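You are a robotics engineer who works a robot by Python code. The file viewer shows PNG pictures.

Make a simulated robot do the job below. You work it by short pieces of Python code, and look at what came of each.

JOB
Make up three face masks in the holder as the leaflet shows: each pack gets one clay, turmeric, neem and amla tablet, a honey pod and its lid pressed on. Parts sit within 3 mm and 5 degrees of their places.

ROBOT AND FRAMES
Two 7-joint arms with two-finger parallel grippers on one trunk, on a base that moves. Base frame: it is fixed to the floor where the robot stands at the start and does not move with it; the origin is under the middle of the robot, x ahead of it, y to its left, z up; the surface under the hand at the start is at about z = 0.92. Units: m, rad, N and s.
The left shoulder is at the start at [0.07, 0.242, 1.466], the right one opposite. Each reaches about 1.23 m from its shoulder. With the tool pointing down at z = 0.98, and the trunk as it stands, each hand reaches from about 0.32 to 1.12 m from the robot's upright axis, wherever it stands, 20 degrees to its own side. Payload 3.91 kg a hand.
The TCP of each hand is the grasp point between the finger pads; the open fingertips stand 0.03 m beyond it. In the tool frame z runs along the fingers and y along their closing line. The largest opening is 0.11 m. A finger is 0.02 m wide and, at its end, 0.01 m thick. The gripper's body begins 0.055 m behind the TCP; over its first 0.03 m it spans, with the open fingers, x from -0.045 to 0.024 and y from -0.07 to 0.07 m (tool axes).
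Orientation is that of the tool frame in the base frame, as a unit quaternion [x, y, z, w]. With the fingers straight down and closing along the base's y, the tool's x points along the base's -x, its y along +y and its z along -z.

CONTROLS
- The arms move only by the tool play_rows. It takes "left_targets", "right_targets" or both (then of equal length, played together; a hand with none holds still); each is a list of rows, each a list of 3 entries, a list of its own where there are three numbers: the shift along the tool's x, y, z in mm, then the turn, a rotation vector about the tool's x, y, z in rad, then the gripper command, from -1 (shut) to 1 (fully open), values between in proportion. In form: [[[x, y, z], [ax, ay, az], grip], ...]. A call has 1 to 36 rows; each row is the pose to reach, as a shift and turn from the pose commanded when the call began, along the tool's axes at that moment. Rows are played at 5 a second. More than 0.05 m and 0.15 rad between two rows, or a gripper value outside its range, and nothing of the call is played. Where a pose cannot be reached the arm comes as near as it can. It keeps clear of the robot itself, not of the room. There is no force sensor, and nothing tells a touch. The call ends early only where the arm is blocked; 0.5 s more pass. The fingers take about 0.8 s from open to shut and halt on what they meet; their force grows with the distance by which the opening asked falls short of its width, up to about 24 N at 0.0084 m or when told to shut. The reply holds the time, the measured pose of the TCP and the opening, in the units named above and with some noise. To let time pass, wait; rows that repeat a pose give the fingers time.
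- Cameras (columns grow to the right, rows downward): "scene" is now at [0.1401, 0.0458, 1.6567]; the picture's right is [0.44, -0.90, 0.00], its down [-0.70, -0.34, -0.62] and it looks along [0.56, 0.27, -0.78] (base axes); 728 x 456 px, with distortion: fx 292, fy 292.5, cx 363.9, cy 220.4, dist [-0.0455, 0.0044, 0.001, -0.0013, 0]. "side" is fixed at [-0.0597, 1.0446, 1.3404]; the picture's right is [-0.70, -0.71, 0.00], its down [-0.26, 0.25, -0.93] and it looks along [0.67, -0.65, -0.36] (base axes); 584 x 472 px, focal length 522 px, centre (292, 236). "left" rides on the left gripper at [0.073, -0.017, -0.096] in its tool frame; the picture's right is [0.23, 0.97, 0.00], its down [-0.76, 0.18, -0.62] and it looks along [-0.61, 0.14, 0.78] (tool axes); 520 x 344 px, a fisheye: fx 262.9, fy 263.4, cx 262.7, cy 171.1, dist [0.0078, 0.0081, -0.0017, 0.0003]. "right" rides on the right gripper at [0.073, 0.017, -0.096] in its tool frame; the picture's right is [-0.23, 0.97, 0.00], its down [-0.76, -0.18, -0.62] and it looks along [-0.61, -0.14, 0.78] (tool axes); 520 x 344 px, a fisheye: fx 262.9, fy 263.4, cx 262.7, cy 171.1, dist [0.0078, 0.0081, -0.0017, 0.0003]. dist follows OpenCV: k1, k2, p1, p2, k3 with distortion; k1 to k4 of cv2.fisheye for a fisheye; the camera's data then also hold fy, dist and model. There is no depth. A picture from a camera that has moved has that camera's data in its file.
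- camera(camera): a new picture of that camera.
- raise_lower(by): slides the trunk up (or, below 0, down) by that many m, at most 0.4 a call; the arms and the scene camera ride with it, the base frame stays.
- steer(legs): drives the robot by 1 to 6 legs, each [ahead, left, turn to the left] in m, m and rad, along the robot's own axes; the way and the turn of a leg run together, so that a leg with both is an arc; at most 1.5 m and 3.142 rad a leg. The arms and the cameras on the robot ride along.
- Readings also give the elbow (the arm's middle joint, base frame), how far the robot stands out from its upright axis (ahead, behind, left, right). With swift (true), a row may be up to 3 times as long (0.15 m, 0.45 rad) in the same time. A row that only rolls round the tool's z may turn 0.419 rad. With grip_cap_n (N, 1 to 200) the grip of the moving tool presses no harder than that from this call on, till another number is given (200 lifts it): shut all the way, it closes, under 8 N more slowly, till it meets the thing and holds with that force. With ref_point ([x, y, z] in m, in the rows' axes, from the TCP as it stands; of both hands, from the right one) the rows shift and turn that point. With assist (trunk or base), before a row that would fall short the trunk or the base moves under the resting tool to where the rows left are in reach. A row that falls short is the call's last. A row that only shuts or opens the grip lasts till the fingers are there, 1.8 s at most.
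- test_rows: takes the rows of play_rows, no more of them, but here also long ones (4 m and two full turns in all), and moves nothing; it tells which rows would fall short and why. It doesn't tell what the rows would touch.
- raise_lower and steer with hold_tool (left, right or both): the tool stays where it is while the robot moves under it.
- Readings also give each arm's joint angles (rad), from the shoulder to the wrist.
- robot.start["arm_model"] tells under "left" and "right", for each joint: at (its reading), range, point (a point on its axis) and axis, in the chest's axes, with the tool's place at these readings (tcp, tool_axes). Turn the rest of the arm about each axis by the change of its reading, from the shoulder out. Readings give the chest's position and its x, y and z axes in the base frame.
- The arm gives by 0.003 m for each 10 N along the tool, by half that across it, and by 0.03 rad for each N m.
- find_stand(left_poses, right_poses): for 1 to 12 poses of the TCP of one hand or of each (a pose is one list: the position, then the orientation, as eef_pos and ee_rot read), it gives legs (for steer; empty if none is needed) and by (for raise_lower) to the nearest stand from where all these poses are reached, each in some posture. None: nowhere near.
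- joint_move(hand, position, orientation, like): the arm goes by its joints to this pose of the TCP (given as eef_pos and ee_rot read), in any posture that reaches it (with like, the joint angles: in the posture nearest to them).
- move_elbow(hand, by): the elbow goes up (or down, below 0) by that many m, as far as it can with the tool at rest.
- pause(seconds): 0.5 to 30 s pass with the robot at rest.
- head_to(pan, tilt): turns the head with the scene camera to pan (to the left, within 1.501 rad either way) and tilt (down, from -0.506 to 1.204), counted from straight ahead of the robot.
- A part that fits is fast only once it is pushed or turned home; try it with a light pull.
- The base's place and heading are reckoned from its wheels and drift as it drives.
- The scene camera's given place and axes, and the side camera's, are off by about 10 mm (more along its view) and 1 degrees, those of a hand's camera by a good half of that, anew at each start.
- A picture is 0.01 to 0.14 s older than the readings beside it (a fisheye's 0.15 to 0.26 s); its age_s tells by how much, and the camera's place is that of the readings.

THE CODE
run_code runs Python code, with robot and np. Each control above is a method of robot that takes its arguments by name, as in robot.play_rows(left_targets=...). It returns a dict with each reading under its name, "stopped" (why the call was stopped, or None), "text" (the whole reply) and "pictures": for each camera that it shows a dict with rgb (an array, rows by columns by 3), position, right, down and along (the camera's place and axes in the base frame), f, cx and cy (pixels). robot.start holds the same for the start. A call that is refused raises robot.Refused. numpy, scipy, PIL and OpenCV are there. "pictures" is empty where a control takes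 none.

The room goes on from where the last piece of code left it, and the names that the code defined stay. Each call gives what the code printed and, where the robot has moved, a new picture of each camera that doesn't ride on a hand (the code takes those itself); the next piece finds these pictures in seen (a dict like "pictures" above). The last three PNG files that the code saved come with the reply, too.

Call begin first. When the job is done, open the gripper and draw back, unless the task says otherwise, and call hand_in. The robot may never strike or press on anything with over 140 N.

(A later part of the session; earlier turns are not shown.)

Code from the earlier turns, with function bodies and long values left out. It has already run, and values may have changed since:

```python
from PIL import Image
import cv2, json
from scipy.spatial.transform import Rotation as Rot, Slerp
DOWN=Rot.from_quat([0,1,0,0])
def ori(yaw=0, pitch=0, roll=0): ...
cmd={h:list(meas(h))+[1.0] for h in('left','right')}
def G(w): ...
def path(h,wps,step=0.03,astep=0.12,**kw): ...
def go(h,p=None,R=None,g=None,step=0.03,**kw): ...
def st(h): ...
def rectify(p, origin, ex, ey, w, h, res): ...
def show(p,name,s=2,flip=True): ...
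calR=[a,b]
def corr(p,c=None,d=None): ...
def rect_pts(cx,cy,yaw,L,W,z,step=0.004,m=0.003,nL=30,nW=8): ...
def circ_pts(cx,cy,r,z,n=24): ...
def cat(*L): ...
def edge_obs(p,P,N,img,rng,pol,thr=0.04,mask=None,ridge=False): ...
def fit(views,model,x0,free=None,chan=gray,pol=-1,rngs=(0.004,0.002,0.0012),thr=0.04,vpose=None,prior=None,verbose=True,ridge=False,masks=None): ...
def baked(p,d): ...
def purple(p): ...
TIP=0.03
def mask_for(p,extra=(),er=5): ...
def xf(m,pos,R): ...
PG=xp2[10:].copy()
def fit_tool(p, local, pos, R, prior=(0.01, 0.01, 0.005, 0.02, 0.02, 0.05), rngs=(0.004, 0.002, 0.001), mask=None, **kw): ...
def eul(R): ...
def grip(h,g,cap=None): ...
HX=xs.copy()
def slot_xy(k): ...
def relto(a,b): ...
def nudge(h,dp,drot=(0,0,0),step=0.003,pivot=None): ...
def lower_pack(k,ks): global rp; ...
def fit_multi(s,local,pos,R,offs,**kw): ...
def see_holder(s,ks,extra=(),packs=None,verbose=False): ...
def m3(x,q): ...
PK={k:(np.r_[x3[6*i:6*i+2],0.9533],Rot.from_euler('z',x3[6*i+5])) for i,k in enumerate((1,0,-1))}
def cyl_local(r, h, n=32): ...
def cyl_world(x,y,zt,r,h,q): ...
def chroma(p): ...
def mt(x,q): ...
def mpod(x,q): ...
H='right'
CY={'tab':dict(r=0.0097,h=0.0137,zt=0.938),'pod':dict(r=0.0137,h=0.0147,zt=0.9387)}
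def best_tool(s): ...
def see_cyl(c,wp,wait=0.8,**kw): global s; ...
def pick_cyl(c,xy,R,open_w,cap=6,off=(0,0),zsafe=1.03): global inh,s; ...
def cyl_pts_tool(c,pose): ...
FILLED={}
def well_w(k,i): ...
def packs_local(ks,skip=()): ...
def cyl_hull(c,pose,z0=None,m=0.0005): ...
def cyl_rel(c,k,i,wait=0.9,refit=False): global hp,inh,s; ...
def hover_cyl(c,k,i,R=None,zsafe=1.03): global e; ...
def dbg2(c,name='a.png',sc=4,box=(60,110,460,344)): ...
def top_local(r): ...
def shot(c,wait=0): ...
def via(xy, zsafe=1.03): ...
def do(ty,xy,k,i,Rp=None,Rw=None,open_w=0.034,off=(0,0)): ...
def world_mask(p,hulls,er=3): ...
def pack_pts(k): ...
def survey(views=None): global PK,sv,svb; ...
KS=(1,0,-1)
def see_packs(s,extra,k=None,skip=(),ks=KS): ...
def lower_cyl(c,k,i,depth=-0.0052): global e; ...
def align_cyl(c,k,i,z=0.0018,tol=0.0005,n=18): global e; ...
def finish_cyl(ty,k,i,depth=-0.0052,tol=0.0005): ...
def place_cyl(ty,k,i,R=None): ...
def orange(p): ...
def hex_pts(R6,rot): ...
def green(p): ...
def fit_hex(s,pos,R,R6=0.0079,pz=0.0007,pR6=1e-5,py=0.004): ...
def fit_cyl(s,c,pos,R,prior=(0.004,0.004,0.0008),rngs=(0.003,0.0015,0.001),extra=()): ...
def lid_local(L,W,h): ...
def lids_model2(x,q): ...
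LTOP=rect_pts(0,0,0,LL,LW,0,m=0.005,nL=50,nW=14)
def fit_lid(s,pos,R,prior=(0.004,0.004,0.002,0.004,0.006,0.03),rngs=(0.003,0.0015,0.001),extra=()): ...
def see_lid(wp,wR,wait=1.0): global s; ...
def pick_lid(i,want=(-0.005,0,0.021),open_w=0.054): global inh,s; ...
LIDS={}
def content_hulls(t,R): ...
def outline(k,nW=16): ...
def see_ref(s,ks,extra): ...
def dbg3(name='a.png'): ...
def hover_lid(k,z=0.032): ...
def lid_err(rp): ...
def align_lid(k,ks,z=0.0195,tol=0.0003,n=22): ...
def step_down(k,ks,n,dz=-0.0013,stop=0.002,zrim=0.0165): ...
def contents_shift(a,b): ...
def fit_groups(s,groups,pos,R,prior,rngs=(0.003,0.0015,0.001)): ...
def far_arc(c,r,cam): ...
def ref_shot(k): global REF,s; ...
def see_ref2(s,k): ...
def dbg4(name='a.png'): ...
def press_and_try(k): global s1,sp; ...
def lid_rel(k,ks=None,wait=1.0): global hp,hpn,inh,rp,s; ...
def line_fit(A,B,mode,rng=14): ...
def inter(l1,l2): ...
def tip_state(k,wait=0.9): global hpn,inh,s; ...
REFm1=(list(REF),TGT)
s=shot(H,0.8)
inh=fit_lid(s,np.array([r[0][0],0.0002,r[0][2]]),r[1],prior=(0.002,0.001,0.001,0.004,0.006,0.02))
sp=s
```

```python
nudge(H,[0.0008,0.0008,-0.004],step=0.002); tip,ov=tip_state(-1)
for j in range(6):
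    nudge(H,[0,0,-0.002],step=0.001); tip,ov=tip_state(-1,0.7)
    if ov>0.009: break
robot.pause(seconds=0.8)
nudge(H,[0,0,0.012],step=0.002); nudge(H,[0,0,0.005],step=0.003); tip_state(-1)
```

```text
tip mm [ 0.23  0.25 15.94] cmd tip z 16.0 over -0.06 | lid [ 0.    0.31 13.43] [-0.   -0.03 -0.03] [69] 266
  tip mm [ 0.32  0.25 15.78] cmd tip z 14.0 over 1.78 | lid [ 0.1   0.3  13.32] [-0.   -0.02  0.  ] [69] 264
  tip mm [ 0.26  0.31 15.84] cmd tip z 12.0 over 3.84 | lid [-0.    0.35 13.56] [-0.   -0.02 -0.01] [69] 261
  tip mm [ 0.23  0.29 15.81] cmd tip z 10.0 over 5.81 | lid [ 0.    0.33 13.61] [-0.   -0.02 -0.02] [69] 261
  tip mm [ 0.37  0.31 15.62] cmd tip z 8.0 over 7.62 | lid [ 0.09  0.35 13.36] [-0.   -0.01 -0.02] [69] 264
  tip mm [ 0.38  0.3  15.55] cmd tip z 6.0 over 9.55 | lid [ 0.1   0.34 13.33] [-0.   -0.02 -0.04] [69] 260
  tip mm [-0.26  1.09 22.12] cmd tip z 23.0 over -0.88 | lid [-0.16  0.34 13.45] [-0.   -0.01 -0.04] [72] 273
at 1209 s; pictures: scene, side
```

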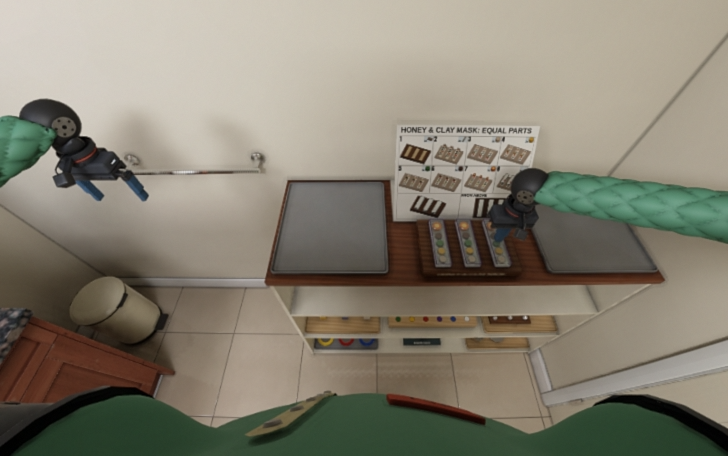

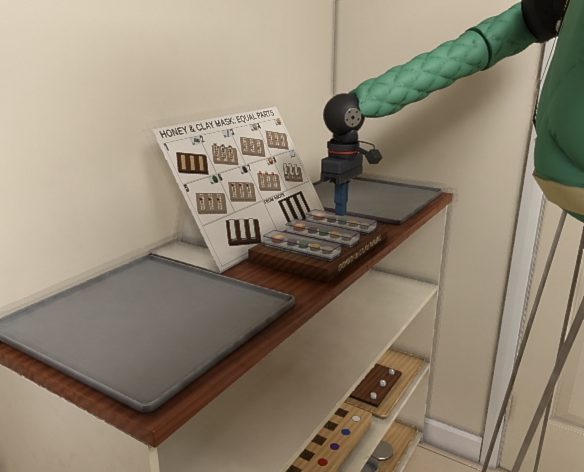

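```python
T=relto(PK[-1],PK[0])
g1r,g1t,g0r,g0t=REFm1[0]; gmt=REFm1[1]
gmr=dict(g1r,loc=xf(LTOP,[0,0.0003,0.0132],Rot.identity()))
REF=[dict(g,loc=xf(g['loc'],*T)) for g in (g1r,g1t,g0t,gmr,gmt)]
path(H,[(cmd[H][0]+[0,0,0.012],None,None),(np.r_[PK[0][0][:2]+[0,0.0004],cmd[H][0][2]+0.012],None,None,0.02),(np.r_[PK[0][0][:2]+[0,0.0004],0.9533+TIP+0.020],None,None,0.005)],step=0.01)
tip,ov=tip_state(0,1.2)
nudge(H,[-tip[0]*0.6,(0.0004-tip[1])*0.6,-0.004],step=0.002); tip,ov=tip_state(0)
for j in range(6):
    nudge(H,[0,0,-0.002],step=0.001); tip,ov=tip_state(0,0.7)
    if ov>0.009 or tip[2]<0.0142: break
robot.pause(seconds=0.8)
nudge(H,[0,0,0.012],step=0.002); nudge(H,[0,0,0.005],step=0.003); tip_state(0); show(s,'a.png',2)
```

```text
tip mm [-0.9   1.31 18.78] cmd tip z 20.0 over -1.22 | lid [ 0.04  0.19 13.17] [-0.   -0.01  0.12] [72] 320
  tip mm [-0.63  0.32 15.5 ] cmd tip z 16.0 over -0.5 | lid [ 0.06  0.25 13.11] [-0.   -0.03  0.16] [69] 311
  tip mm [-0.56  0.31 15.38] cmd tip z 14.0 over 1.38 | lid [ 0.16  0.25 13.21] [-0.   -0.03  0.14] [69] 311
  tip mm [-0.57  0.32 15.25] cmd tip z 12.0 over 3.25 | lid [ 0.11  0.26 13.07] [-0.   -0.02  0.13] [69] 311
  tip mm [-0.53  0.34 15.14] cmd tip z 10.0 over 5.14 | lid [ 0.16  0.27 13.04] [-0.   -0.03  0.13] [69] 314
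  tip mm [-0.5   0.36 15.04] cmd tip z 8.0 over 7.04 | lid [ 0.16  0.29 12.98] [-0.   -0.02  0.13] [69] 312
  tip mm [-0.49  0.35 15.01] cmd tip z 6.0 over 9.01 | lid [ 0.2   0.27 12.92] [-0.   -0.01  0.14] [69] 311
  tip mm [-0.42  0.76 21.83] cmd tip z 23.0 over -1.17 | lid [ 0.07  0.23 13.34] [-0.   -0.01  0.14] [72] 323
at 1224 s; pictures: scene, side, a.png
```

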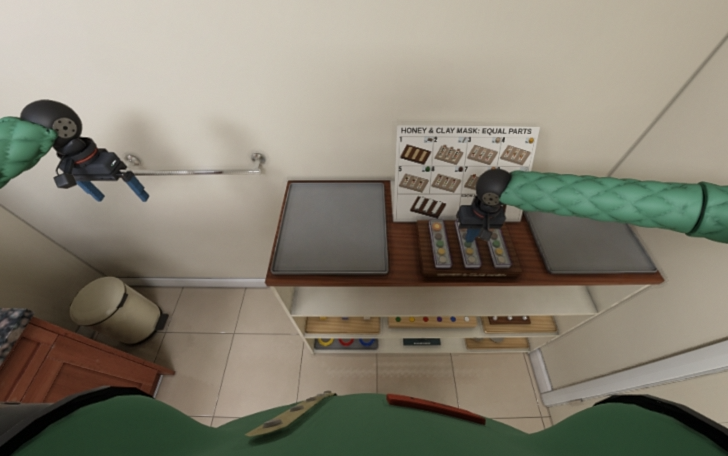

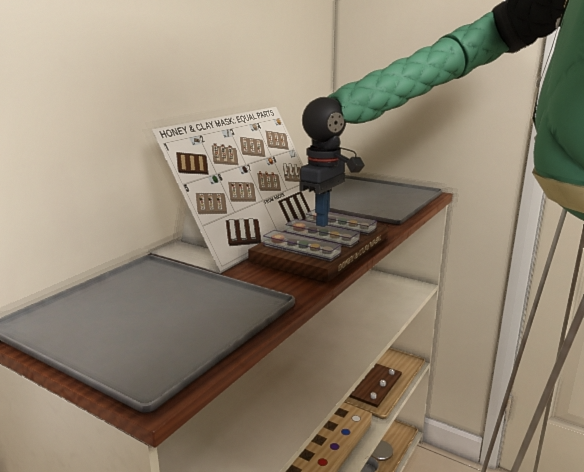

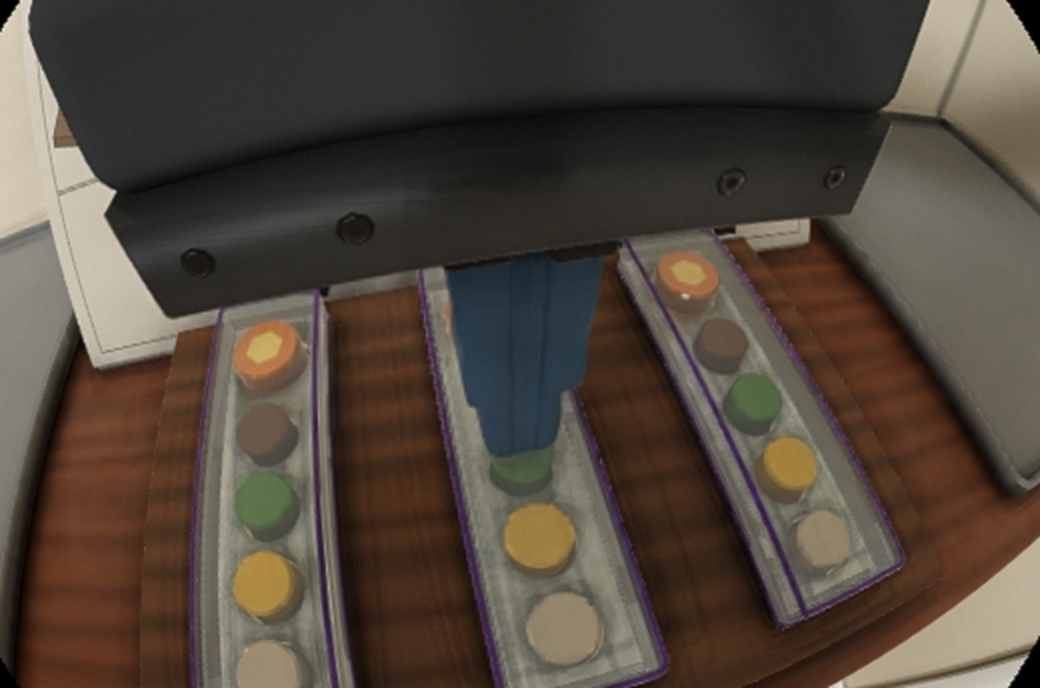

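```python
path(H,[(cmd[H][0]+[0,0,0.04],None,None,0.012),([0.60,0.0,1.06],None,1)],step=0.015)
s=shot(H,1.5); t,R=best_tool(s); sA=s
for k in KS:
    r=fit_tool(s,LTOP,R.inv().apply(PK[k][0]+[0,0,0.0127]-t),R.inv()*PK[k][1],prior=(0.003,0.003,0.003,0.01,0.02,0.03),rngs=(0.003,0.0015,0.001),mask=mask_for(s,(),3),chan=purple,ridge=True,thr=0.05,verbose=False)
    print(k,(t+R.apply(r[0])).round(4),eul(R*r[1]),fit.n,round(fit.e,2))
show(s,'a.png',2.5)
path(H,[([0.58,0.0,1.10],ori(0,25),None)],step=0.02)
s=shot(H,1.5); show(s,'b.png',2.5); st(H)
```

```text
1 [0.6093 0.0831 0.9679] [ 0.11 -0.05  0.28] [86] 0.07
0 [ 0.6111 -0.0003  0.9676] [-0.14  0.34  0.25] [128] 0.12
-1 [ 0.6112 -0.0847  0.9694] [ 0.02 -0.45  0.34] [106] 0.06
right t 1230.4 pos [0.5808 0.0002 1.0993] err mm [ 0.8  0.2 -0.7] rot err deg [ 0.02 -0.11  0.1 ] w 0.1097 elbow [ 0.28 -0.44  1.41] q [ 1.2   1.18 -1.7   2.33  0.69 -1.2   1.33]
at 1230 s; pictures: scene, side, a.png, b.png
```

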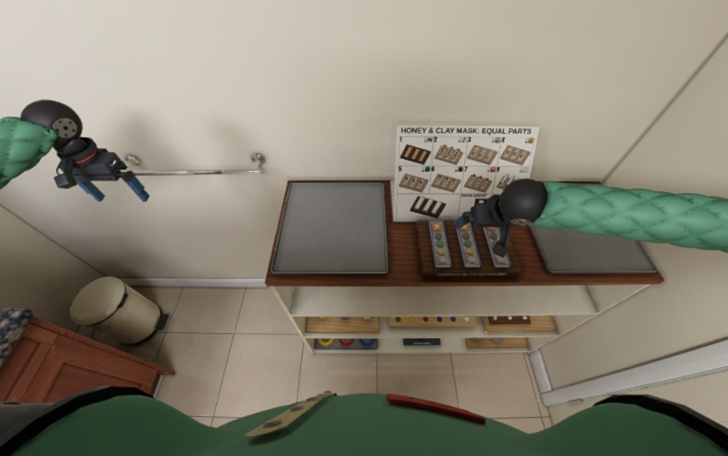

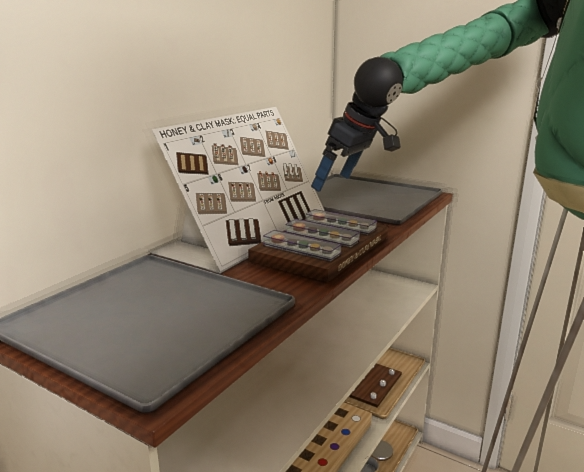

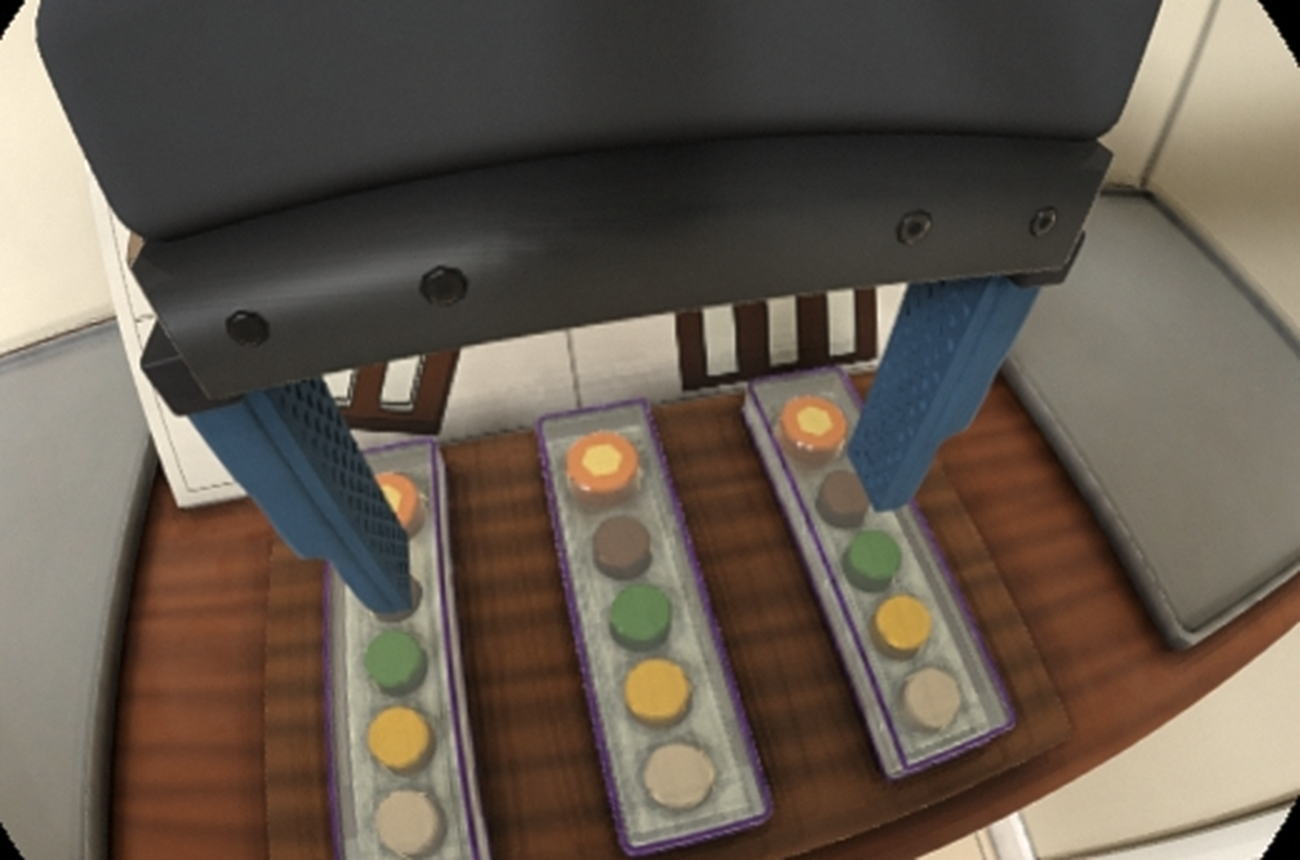

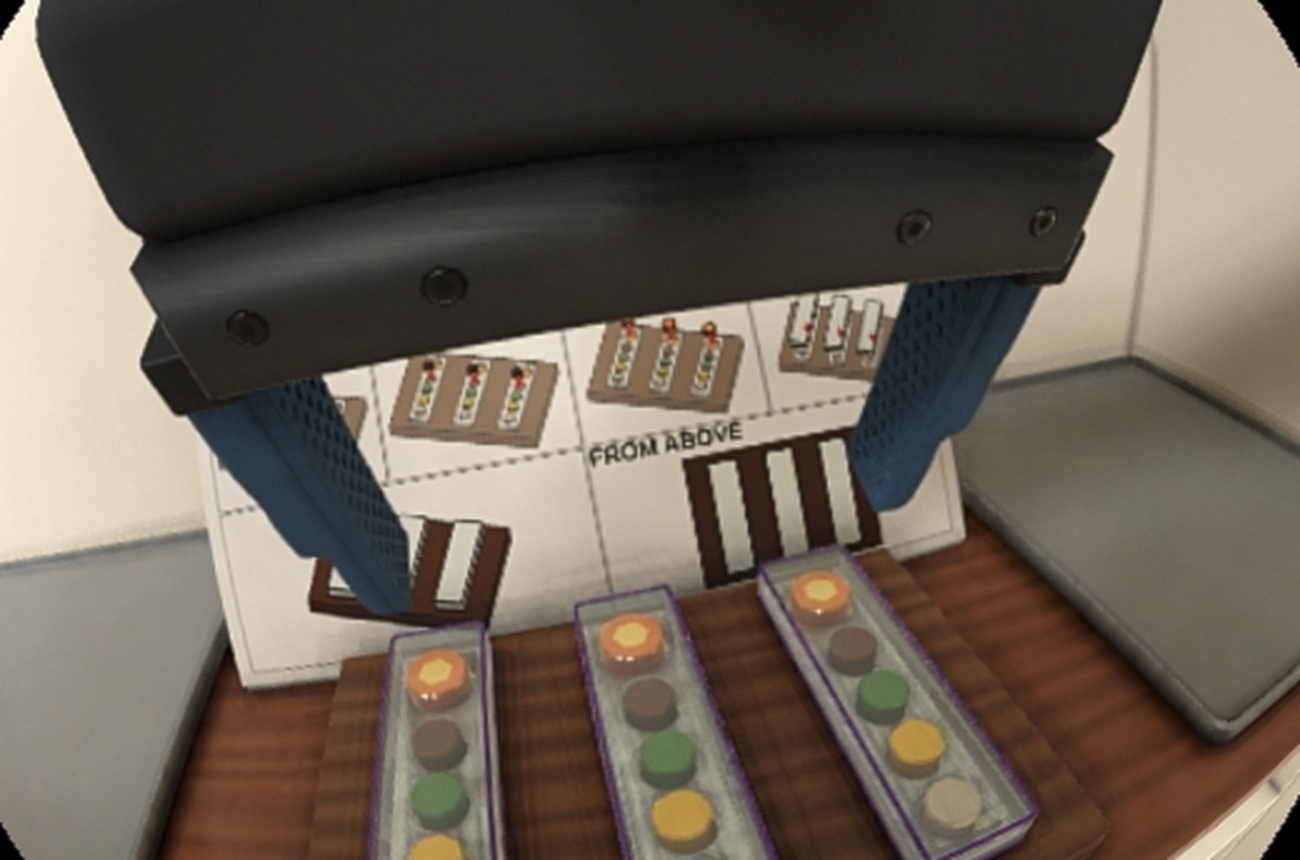

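```python
print(HX,[slot_xy(k) for k in KS])
fv=[]
go(H,[0.60,0.02,1.08],ori(0),step=0.02)
for p,o in [([0.60,0.04,1.06],(-70,0,0)),([0.595,0.02,1.06],(0,0,0)),([0.60,-0.06,1.06],(0,0,0)),([0.60,-0.04,1.06],(80,0,0))]:
    go(H,p,ori(*o),1); fv.append(shot(H,1.5))
go(H,[0.58,-0.04,1.08],ori(0))
def m(x,q): return cat(*[xf(LTOP,x[4*j:4*j+3],Rot.from_euler('z',x[4*j+3])) for j in range(3)])
x0=np.concatenate([np.r_[PK[k][0][:2],0.9662,0.003] for k in KS])
x=fit(fv,m,x0,vpose=(0.0007,0.0015),masks=[mask_for(p) for p in fv],rngs=(0.003,0.0015,0.001),chan=purple,ridge=True,thr=0.05); Dv=fit.D.copy(); xfin=x
for j,k in enumerate(KS): print('lid',k,x[4*j:4*j+3].round(4),'off slot',((x[4*j:4*j+2]-slot_xy(k))*1000).round(2),'yaw',np.degrees(x[4*j+3]).round(2))
fvb=[baked(p,d) for p,d in zip(fv,Dv)]
for ki,ty in sorted(FILLED.items()):
    c=CY[ty]; w=np.r_[slot_xy(ki[0])+[PG[4+ki[1]],0],0.9533]
    def mm(x,q):
        P,N,T=circ_pts(x[0],x[1],c['r'],x[2],48); f0=((q['position']-(w+N*c['r']))*N).sum(1)<0
        return P[f0],N[f0],T[f0]
    y=fit(fvb,mm,well_w(*ki)+[0,0,c['h']-0.0055],chan=chroma,pol=0,thr=0.025,masks=[mask_for(p) for p in fv],rngs=(0.0025,0.0012,0.001),verbose=False)
    print('  ',ki,ty,'top rel. nominal mm',((y-w)*1000).round(1),fit.n,round(fit.e,2))
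```

```text
[ 0.6099 -0.0011  0.0041  0.0855  0.1545  0.0383  0.9431  0.9406] [array([0.6096, 0.0844]), array([ 0.6099, -0.0011]), array([ 0.6103, -0.0866])]
n [297, 298, 286, 270] med px 0.12
lid 1 [0.6103 0.0833 0.9675] off slot [ 0.79 -1.06] yaw 0.3
lid 0 [ 0.611  -0.0002  0.9678] off slot [1.11 0.89] yaw 0.31
lid -1 [ 0.6111 -0.0853  0.968 ] off slot [0.84 1.29] yaw 0.14
   (-1, 0) tab top rel. nominal mm [1.1 1.9 9. ] [13, 25, 27, 29] 0.26
   (-1, 1) tab top rel. nominal mm [1.8 1.2 9.3] [24, 25, 26, 30] 0.13
   (-1, 2) tab top rel. nominal mm [1.8 1.  9.8] [4, 15, 23, 27] 0.25
   (-1, 3) tab top rel. nominal mm [ 1.8  1.2 10. ] [0, 0, 25, 25] 0.15
   (-1, 4) pod top rel. nominal mm [ 0.6  1.4 10.6] [0, 10, 26, 26] 0.21
   (0, 0) tab top rel. nominal mm [1.5 1.8 8.8] [26, 26, 27, 24] 0.25
   (0, 1) tab top rel. nominal mm [2.2 1.8 8.8] [25, 26, 27, 25] 0.12
   (0, 2) tab top rel. nominal mm [1.9 0.3 9.4] [25, 26, 25, 26] 0.21
   (0, 3) tab top rel. nominal mm [2.1 1.2 9.5] [25, 25, 17, 25] 0.22
   (0, 4) pod top rel. nominal mm [ 1.6  1.5 10. ] [26, 25, 22, 25] 0.1
   (1, 0) tab top rel. nominal mm [ 1.6 -1.1  8.2] [26, 26, 21, 16] 0.24
   (1, 1) tab top rel. nominal mm [ 1.5 -1.3  8.4] [29, 26, 25, 14] 0.13
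   (1, 2) tab top rel. nominal mm [ 1.3 -1.7  9.2] [29, 24, 25, 4] 0.24
   (1, 3) tab top rel. nominal mm [ 0.9 -1.   9.1] [26, 15, 23, 0] 0.21
   (1, 4) pod top rel. nominal mm [ 0.4 -0.   9.8] [27, 20, 14, 0] 0.11
at 1249 s; pictures: scene, side
```

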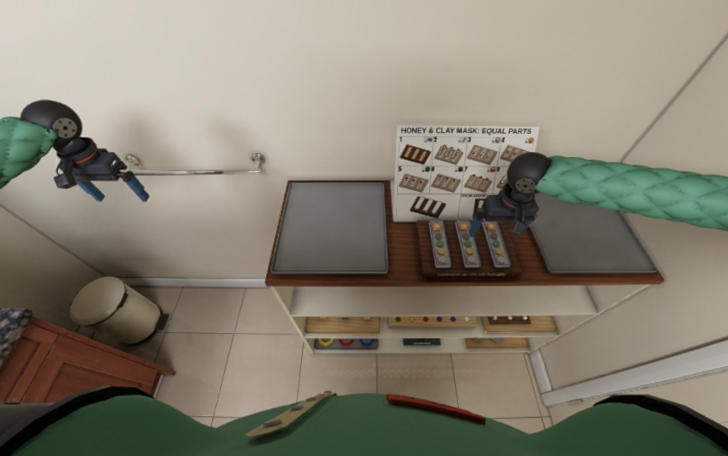

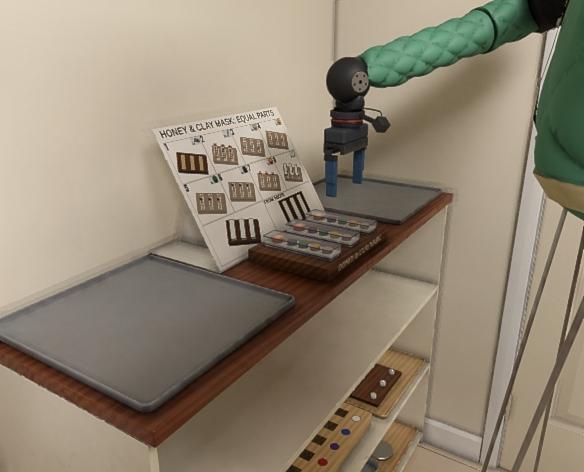

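```python
def ispic(v): return isinstance(v,dict) and 'rgb' in v
for n,v in list(globals().items()):
    if ispic(v): print(n,v.get('cam'),np.round(v['position'],3),v.get('t'))
    elif isinstance(v,(list,tuple)) and len(v) and all(ispic(a) for a in v): print(n,len(v),[(a.get('cam'),np.round(a['position'],2).tolist()) for a in v][:6])
```

```text
pl None [0.531 0.606 1.279] None
ps None [0.14  0.046 1.657] None
pd None [-0.06   1.045  1.34 ] None
p2 None [0.098 0.098 1.674] None
shots 475 [('right', [0.65, 0.1, 1.24]), ('right', [0.65, -0.09, 1.23]), ('right', [0.65, 0.2, 1.24]), ('right', [0.6, -0.0, 1.16]), ('right', [0.6, -0.01, 1.22]), ('right', [0.52, -0.0, 1.21])]
a right [ 0.569 -0.108  1.124] None
q right [ 0.78  -0.471  1.14 ] None
b right [ 0.439 -0.073  1.054] None
calR 11 [('right', [0.6, -0.0, 1.16]), ('right', [0.6, -0.01, 1.22]), ('right', [0.52, -0.0, 1.21]), ('right', [0.55, -0.08, 1.14]), ('right', [0.55, -0.1, 1.19]), ('right', [0.64, -0.15, 1.19])]
s right [0.473 0.017 1.154] None
trayR 5 [('right', [0.53, -0.28, 1.19]), ('right', [0.55, -0.42, 1.19]), ('right', [0.69, -0.43, 1.2]), ('right', [0.71, -0.3, 1.17]), ('right', [0.7, -0.35, 1.17])]
trayB 5 [('right_b', [0.52, -0.28, 1.2]), ('right_b', [0.54, -0.42, 1.2]), ('right_b', [0.68, -0.42, 1.2]), ('right_b', [0.71, -0.3, 1.18]), ('right_b', [0.7, -0.34, 1.18])]
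V 5 [('right', [0.52, -0.0, 1.22]), ('right', [0.54, -0.08, 1.15]), ('right_b', [0.52, -0.28, 1.2]), ('right_b', [0.54, -0.42, 1.2]), ('right_b', [0.7, -0.34, 1.18])]
refp right [ 0.537 -0.503  1.132] None
hov right [ 0.541 -0.507  1.126] None
vs 6 [('right', [0.53, -0.28, 1.19]), ('right', [0.55, -0.42, 1.19]), ('right', [0.69, -0.43, 1.2]), ('right', [0.71, -0.3, 1.17]), ('right', [0.7, -0.35, 1.17]), ('right', [0.69, -0.43, 1.13])]
vb 2 [('right_b', [0.57, -0.11, 1.13]), ('right_b', [0.56, -0.16, 1.06])]
sv 4 [('right', [0.59, 0.11, 1.15]), ('right', [0.52, 0.04, 1.15]), ('right', [0.53, -0.04, 1.15]), ('right', [0.57, -0.11, 1.15])]
tv 4 [('right', [0.53, 0.35, 1.2]), ('right', [0.52, 0.47, 1.19]), ('right', [0.67, 0.46, 1.2]), ('right', [0.7, 0.37, 1.18])]
s0 right [ 0.478 -0.07   1.082] None
ss right [0.593 0.102 1.093] None
svb 4 [('right_b', [0.59, 0.12, 1.16]), ('right_b', [0.52, 0.04, 1.16]), ('right_b', [0.52, -0.04, 1.16]), ('right_b', [0.57, -0.11, 1.16])]
cs right [ 0.69  -0.43   1.132] None
pre right [ 0.465 -0.349  1.06 ] None
post right [ 0.465 -0.35   1.124] None
ob 3 [('right', [0.59, -0.24, 1.03]), ('right', [0.59, -0.15, 1.06]), ('right', [0.59, -0.06, 1.06])]
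lv 4 [('right', [0.49, -0.36, 1.02]), ('right', [0.59, -0.47, 1.15]), ('right', [0.7, -0.48, 1.15]), ('right', [0.68, -0.38, 1.15])]
sp right [ 0.532 -0.069  1.082] None
s1 right [0.531 0.101 1.082] None
LS 6 [('right', [0.61, 0.11, 1.07]), ('right', [0.61, 0.11, 1.08]), ('right', [0.61, 0.11, 1.08]), ('right', [0.61, 0.1, 1.07]), ('right', [0.61, 0.12, 1.08]), ('right', [0.61, 0.11, 1.08])]
s_refm1 right [ 0.53 -0.07  1.09] None
sA right [0.526 0.017 1.155] None
fv 4 [('right', [0.59, 0.12, 1.15]), ('right', [0.52, 0.04, 1.15]), ('right', [0.53, -0.04, 1.15]), ('right', [0.57, -0.11, 1.15])]
fvb 4 [('right_b', [0.59, 0.12, 1.16]), ('right_b', [0.52, 0.04, 1.16]), ('right_b', [0.52, -0.04, 1.16]), ('right_b', [0.57, -0.11, 1.16])]
at 1249 s; pictures: none, as the robot has not moved
```

```python
def top(p,z,res=0.0005): return rectify(p,[0.61,0,z],[0,-1,0],[-1,0,0],0.34,0.24,res)
ims=[top(corr(calR[i]),0.945) for i in(0,2,3,4)]
Image.fromarray(np.vstack([np.hstack(ims[:2]),np.hstack(ims[2:])])).save('a.png')
ims=[top(p,0.945) for p in fvb]
Image.fromarray(np.vstack([np.hstack(ims[:2]),np.hstack(ims[2:])])).save('b.png')
```

```text
at 1249 s; pictures: a.png, b.png
```

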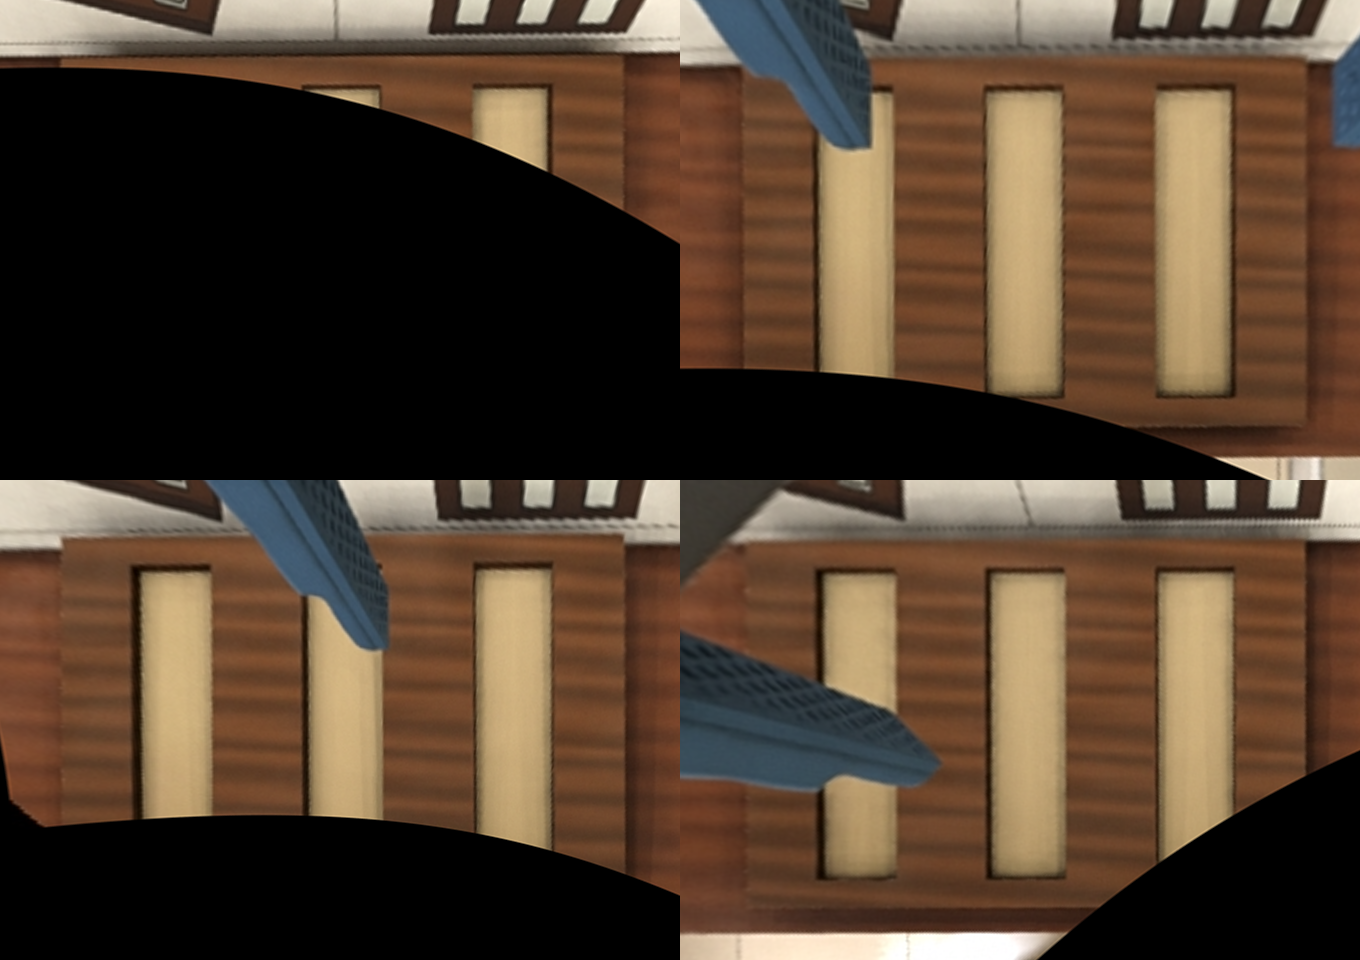

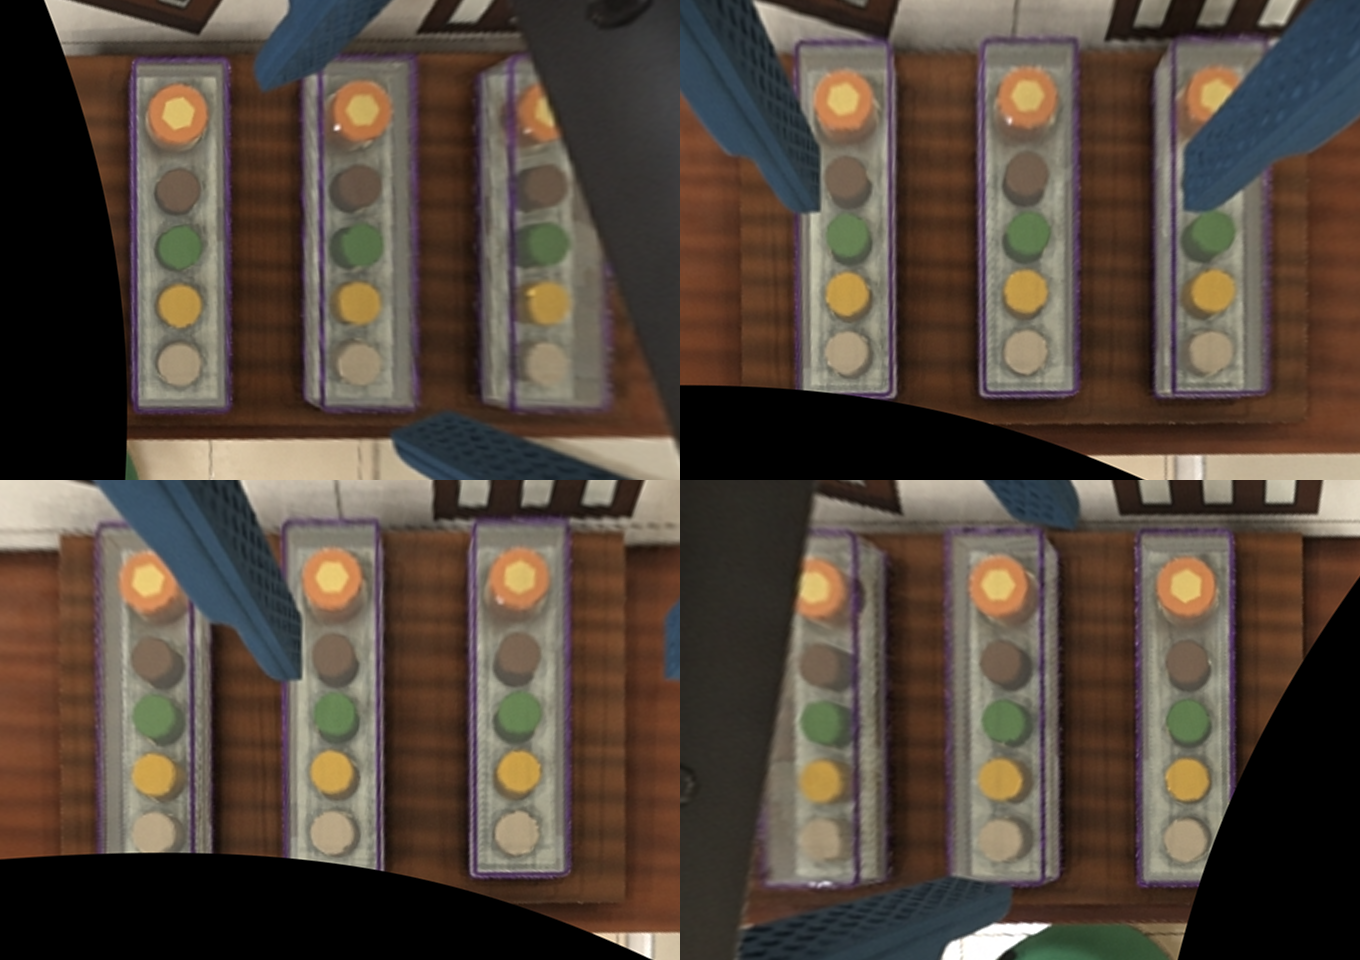

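```python
def loglin(p):
    a=p['rgb'].astype(np.float32)/255.; return np.log(a+0.08)*0.6
def hold_pts(x): return rect_pts(x[0],x[1],x[2],x[3],x[4],x[5],nL=40,nW=70,m=0.004)
ev=[calR[i] for i in(0,1,2,3,4,5)]
xe=fit(ev,lambda x,q: hold_pts(x),[0.6099,-0.0011,0.004,0.185,0.282,0.945],chan=loglin,pol=0,thr=0.02,vpose=(0.0007,0.0015),masks=[mask_for(p) if 'w' in p else None for p in ev],rngs=(0.003,0.002,0.0012),prior=(0.01,0.01,0.02,0.01,0.01,0.002))
print(xe.round(5))
def lidhulls(xf_):
    return [np.array([[xf_[4*j]+a,xf_[4*j+1]+b,z] for a in(-0.082,0.082) for b in(-0.0235,0.0235) for z in(0.946,0.970)]) for j in range(3)]
mk=[world_mask(p,lidhulls(xfin)) for p in fv]
xh=fit(fvb,lambda x,q: hold_pts(x),[0.6105,-0.0008,0.004,xe[3],xe[4],0.946],chan=loglin,pol=0,thr=0.015,masks=mk,rngs=(0.003,0.002,0.0012),prior=(0.01,0.01,0.02,0.01,0.01,0.003))
print(xh.round(5))
ims=[]
for p,m_ in zip(fvb,mk):
    P,N,T=hold_pts(xh); uv,ok,_=edge_obs(p,P,N,loglin(p),0.0012,0,0.015,mask=m_)
    im=cv2.resize(p['rgb'],None,fx=1.5,fy=1.5)
    for u,v in uv[ok]: cv2.circle(im,(int(u*1.5+.25),int(v*1.5+.25)),1,(0,255,0),-1)
    ims.append(im[::-1,::-1])
Image.fromarray(np.vstack([np.hstack(ims[:2]),np.hstack(ims[2:])])).save('a.png')
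```

```text
n [82, 125, 140, 106, 144, 106] med px 0.15
[ 0.6098 -0.0014  0.0042  0.1862  0.2831  0.9433]
n [25, 94, 97, 50] med px 0.22
[ 0.6102 -0.0013  0.0047  0.1838  0.2801  0.9469]
at 1249 s; pictures: a.png
```

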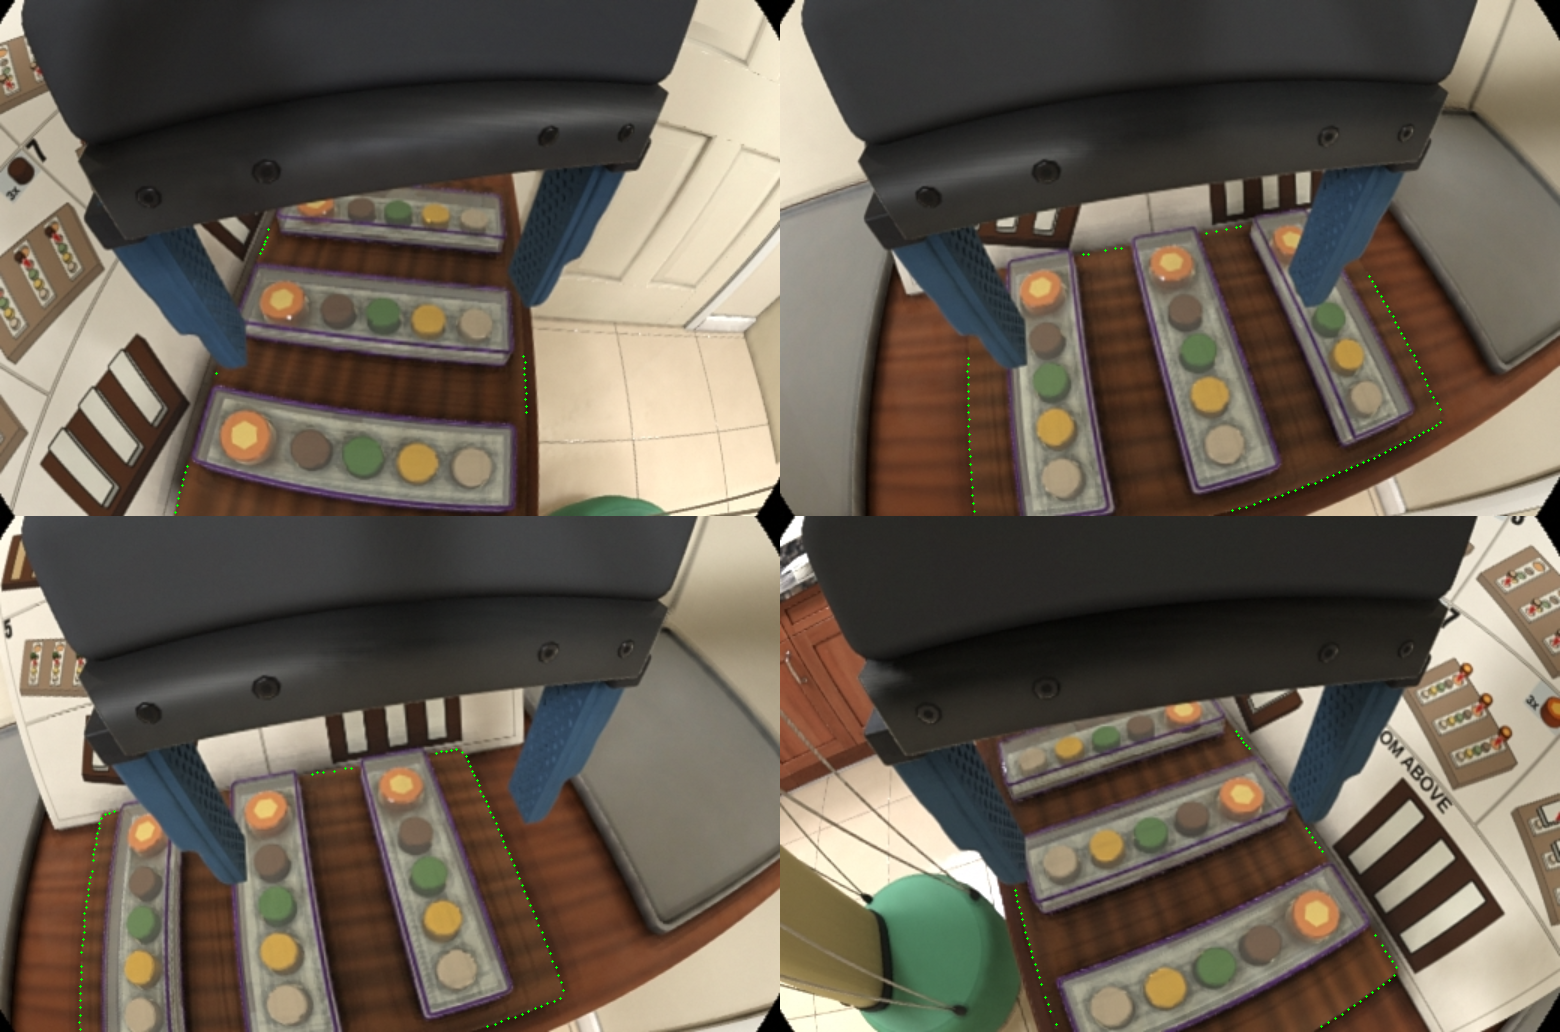

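```python
T=relto(PK[-1],PK[0])
REF=[dict(g,loc=xf(g['loc'],*T)) for g in (g1r,g1t,gmr,gmt)]
G0T=dict(g0t,loc=xf(g0t['loc'],*T))
def mid_state(wait=1.0):
    global s,inh,hpn,li
    s=shot(H,wait); t,R=best_tool(s)
    inh=(R.inv().apply(PK[0][0]+[0,0,0.0127]-t),R.inv()*PK[0][1])
    hpn=see_ref2(s,0); n=sum(fit.n)
    li=fit_lid(s,hpn[0]+hpn[1].apply([0,-0.0003,0.0131]),hpn[1],prior=(0.002,0.002,0.0005,0.002,0.004,0.01),rngs=(0.0025,0.0012,0.001)); lr=relto(li,hpn); nl=fit.n
    hp=fit_groups(s,[dict(G0T,mask=mask_for(s,(),3))],*hpn,(0.002,0.002,0.00005,0.0002,0.0002,0.01),rngs=(0.0025,0.0012,0.001)); sh=relto(hp,hpn)
    print('  lid in tool',(li[0]*1000).round(2),eul(DOWN*li[1]),'| lid vs nbs',(lr[0]*1000).round(2),eul(lr[1]),'| tabs',(sh[0][:2]*1000).round(2),n,nl,fit.n,'w',s['w'])
    return lr
p=np.array([0.6085,-0.0025,0.9663+0.021])
path(H,[(np.r_[p[:2],1.05],ori(0.3),G(0.058)),(p+[0,0,0.016],None,None,0.01)],step=0.02)
lr=mid_state(1.3)
assert abs(li[0][1])<0.004
go(H,cmd[H][0]+cmd[H][1].apply(li[0]-[-0.002,0.0025,0.021]),step=0.004); lr=mid_state(1.2); show(s,'a.png',2)
```

```text
lid in tool [-2.97  2.15 35.93] [ 0.05 -0.22 -0.19] | lid vs nbs [ 0.11  0.13 13.27] [-0.   -0.05  0.02] | tabs [0.07 0.19] 231 [92] [51] w 0.0578
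  lid in tool [-2.14  2.11 20.17] [ 0.07 -0.21 -0.19] | lid vs nbs [ 0.24  0.18 13.24] [-0.   -0.07  0.04] | tabs [-0.07  0.19] 226 [81] [50] w 0.0578
at 1255 s; pictures: scene, side, a.png
```

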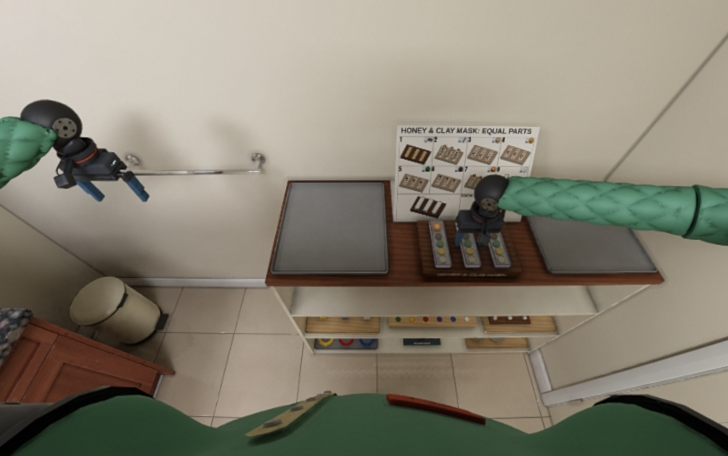

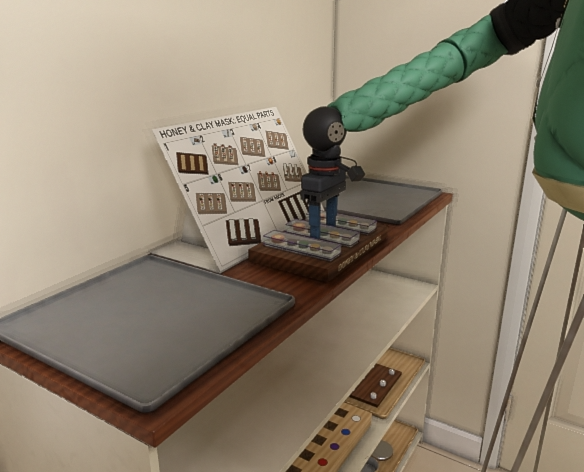

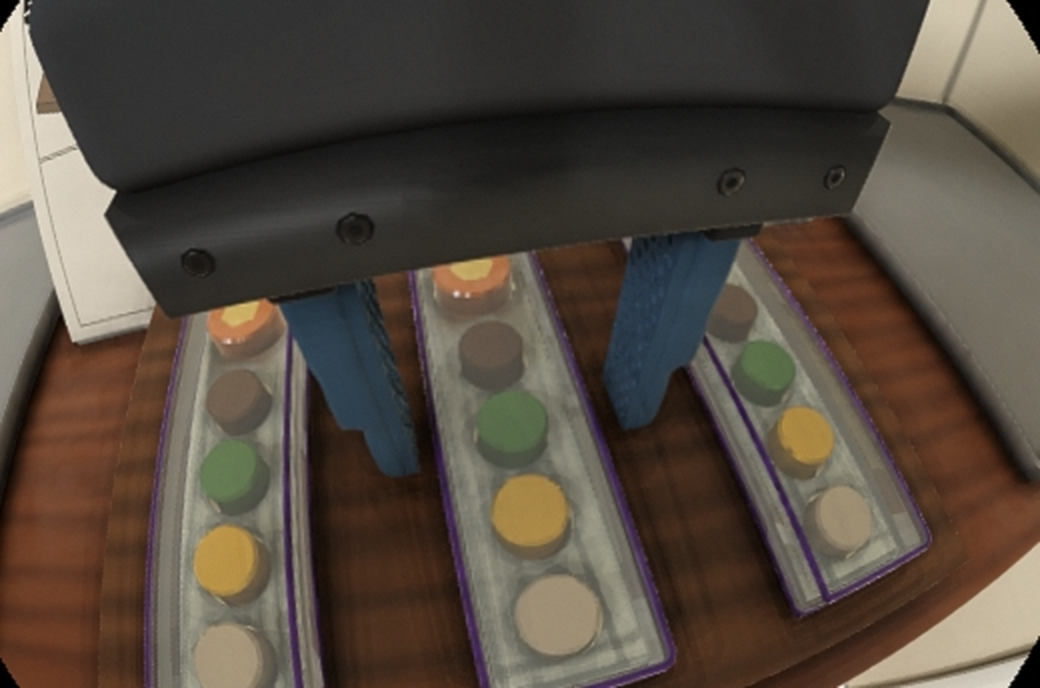

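```python
y0=lr[0][1]
wv=0.0462
for j in range(4):
    grip(H,G(0.0502),3); grip(H,G(wv),3); lr=mid_state(0.8)
    d=y0-lr[0][1]; print('moved',round(d*1000,2))
    if d>0.00095 or wv<0.0438: break
    wv-=min(0.0012,2*(0.00115-d))
grip(H,G(0.056)); lr=mid_state(0.8)
```

```text
lid in tool [-1.37  1.17 20.3 ] [-0.12  0.08 -0.01] | lid vs nbs [-0.02 -1.2  13.17] [-0.   -0.02  0.21] | tabs [-0.06 -0.9 ] 246 [52] [51] w 0.0457
moved 1.39
  lid in tool [-1.31  1.27 20.13] [-0.09 -0.02  0.06] | lid vs nbs [ 0.06 -1.13 13.29] [-0.   -0.06  0.28] | tabs [ 0.03 -0.94] 231 [82] [52] w 0.0555
at 1260 s; pictures: scene, side
```

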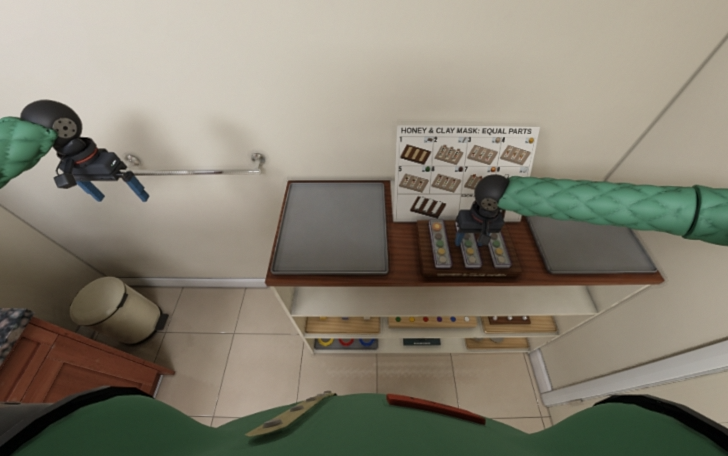

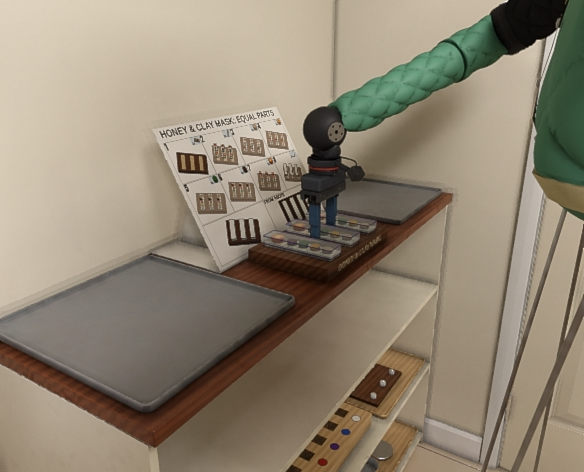

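```python
nudge(H,[0,0,0.03],step=0.008)
print(grip(H,-1,20))
go(H,np.r_[PK[0][0][:2]+[0.0005,-0.0015],0.9533+TIP+0.020],ori(0),step=0.005)
tip,ov=tip_state(0,1.2)
nudge(H,[-tip[0]*0.6,(-0.0011-tip[1])*0.6,-0.004],step=0.002); tip,ov=tip_state(0)
for j in range(5):
    nudge(H,[0,0,-0.002],step=0.001); tip,ov=tip_state(0,0.7)
    if ov>0.005 or tip[2]<0.0142: break
nudge(H,[0,0,0.010],step=0.002); nudge(H,[0,0,0.005],step=0.003); tip_state(0)
```

```text
0.0001
  tip mm [-0.27 -0.78 17.75] cmd tip z 20.0 over -2.25 | lid [ 0.05 -1.07 13.18] [-0.   -0.    0.32] [70] 285
  tip mm [-0.01 -1.48 15.48] cmd tip z 16.0 over -0.52 | lid [ 0.05 -0.9  13.1 ] [-0.   -0.01  0.31] [69] 286
  tip mm [ 0.08 -1.41 15.4 ] cmd tip z 14.0 over 1.4 | lid [ 0.2  -0.83 12.99] [-0.   -0.02  0.26] [68] 286
  tip mm [ 0.11 -1.33 15.28] cmd tip z 12.0 over 3.28 | lid [ 0.2  -0.75 12.96] [-0.   -0.    0.22] [68] 286
  tip mm [ 0.14 -1.17 15.16] cmd tip z 10.0 over 5.16 | lid [ 0.19 -0.58 12.93] [-0.   -0.    0.21] [68] 284
  tip mm [-0.53 -1.39 23.54] cmd tip z 25.0 over -1.46 | lid [ 0.19 -0.6  13.18] [-0.   -0.03  0.14] [72] 292
at 1274 s; pictures: scene, side
```

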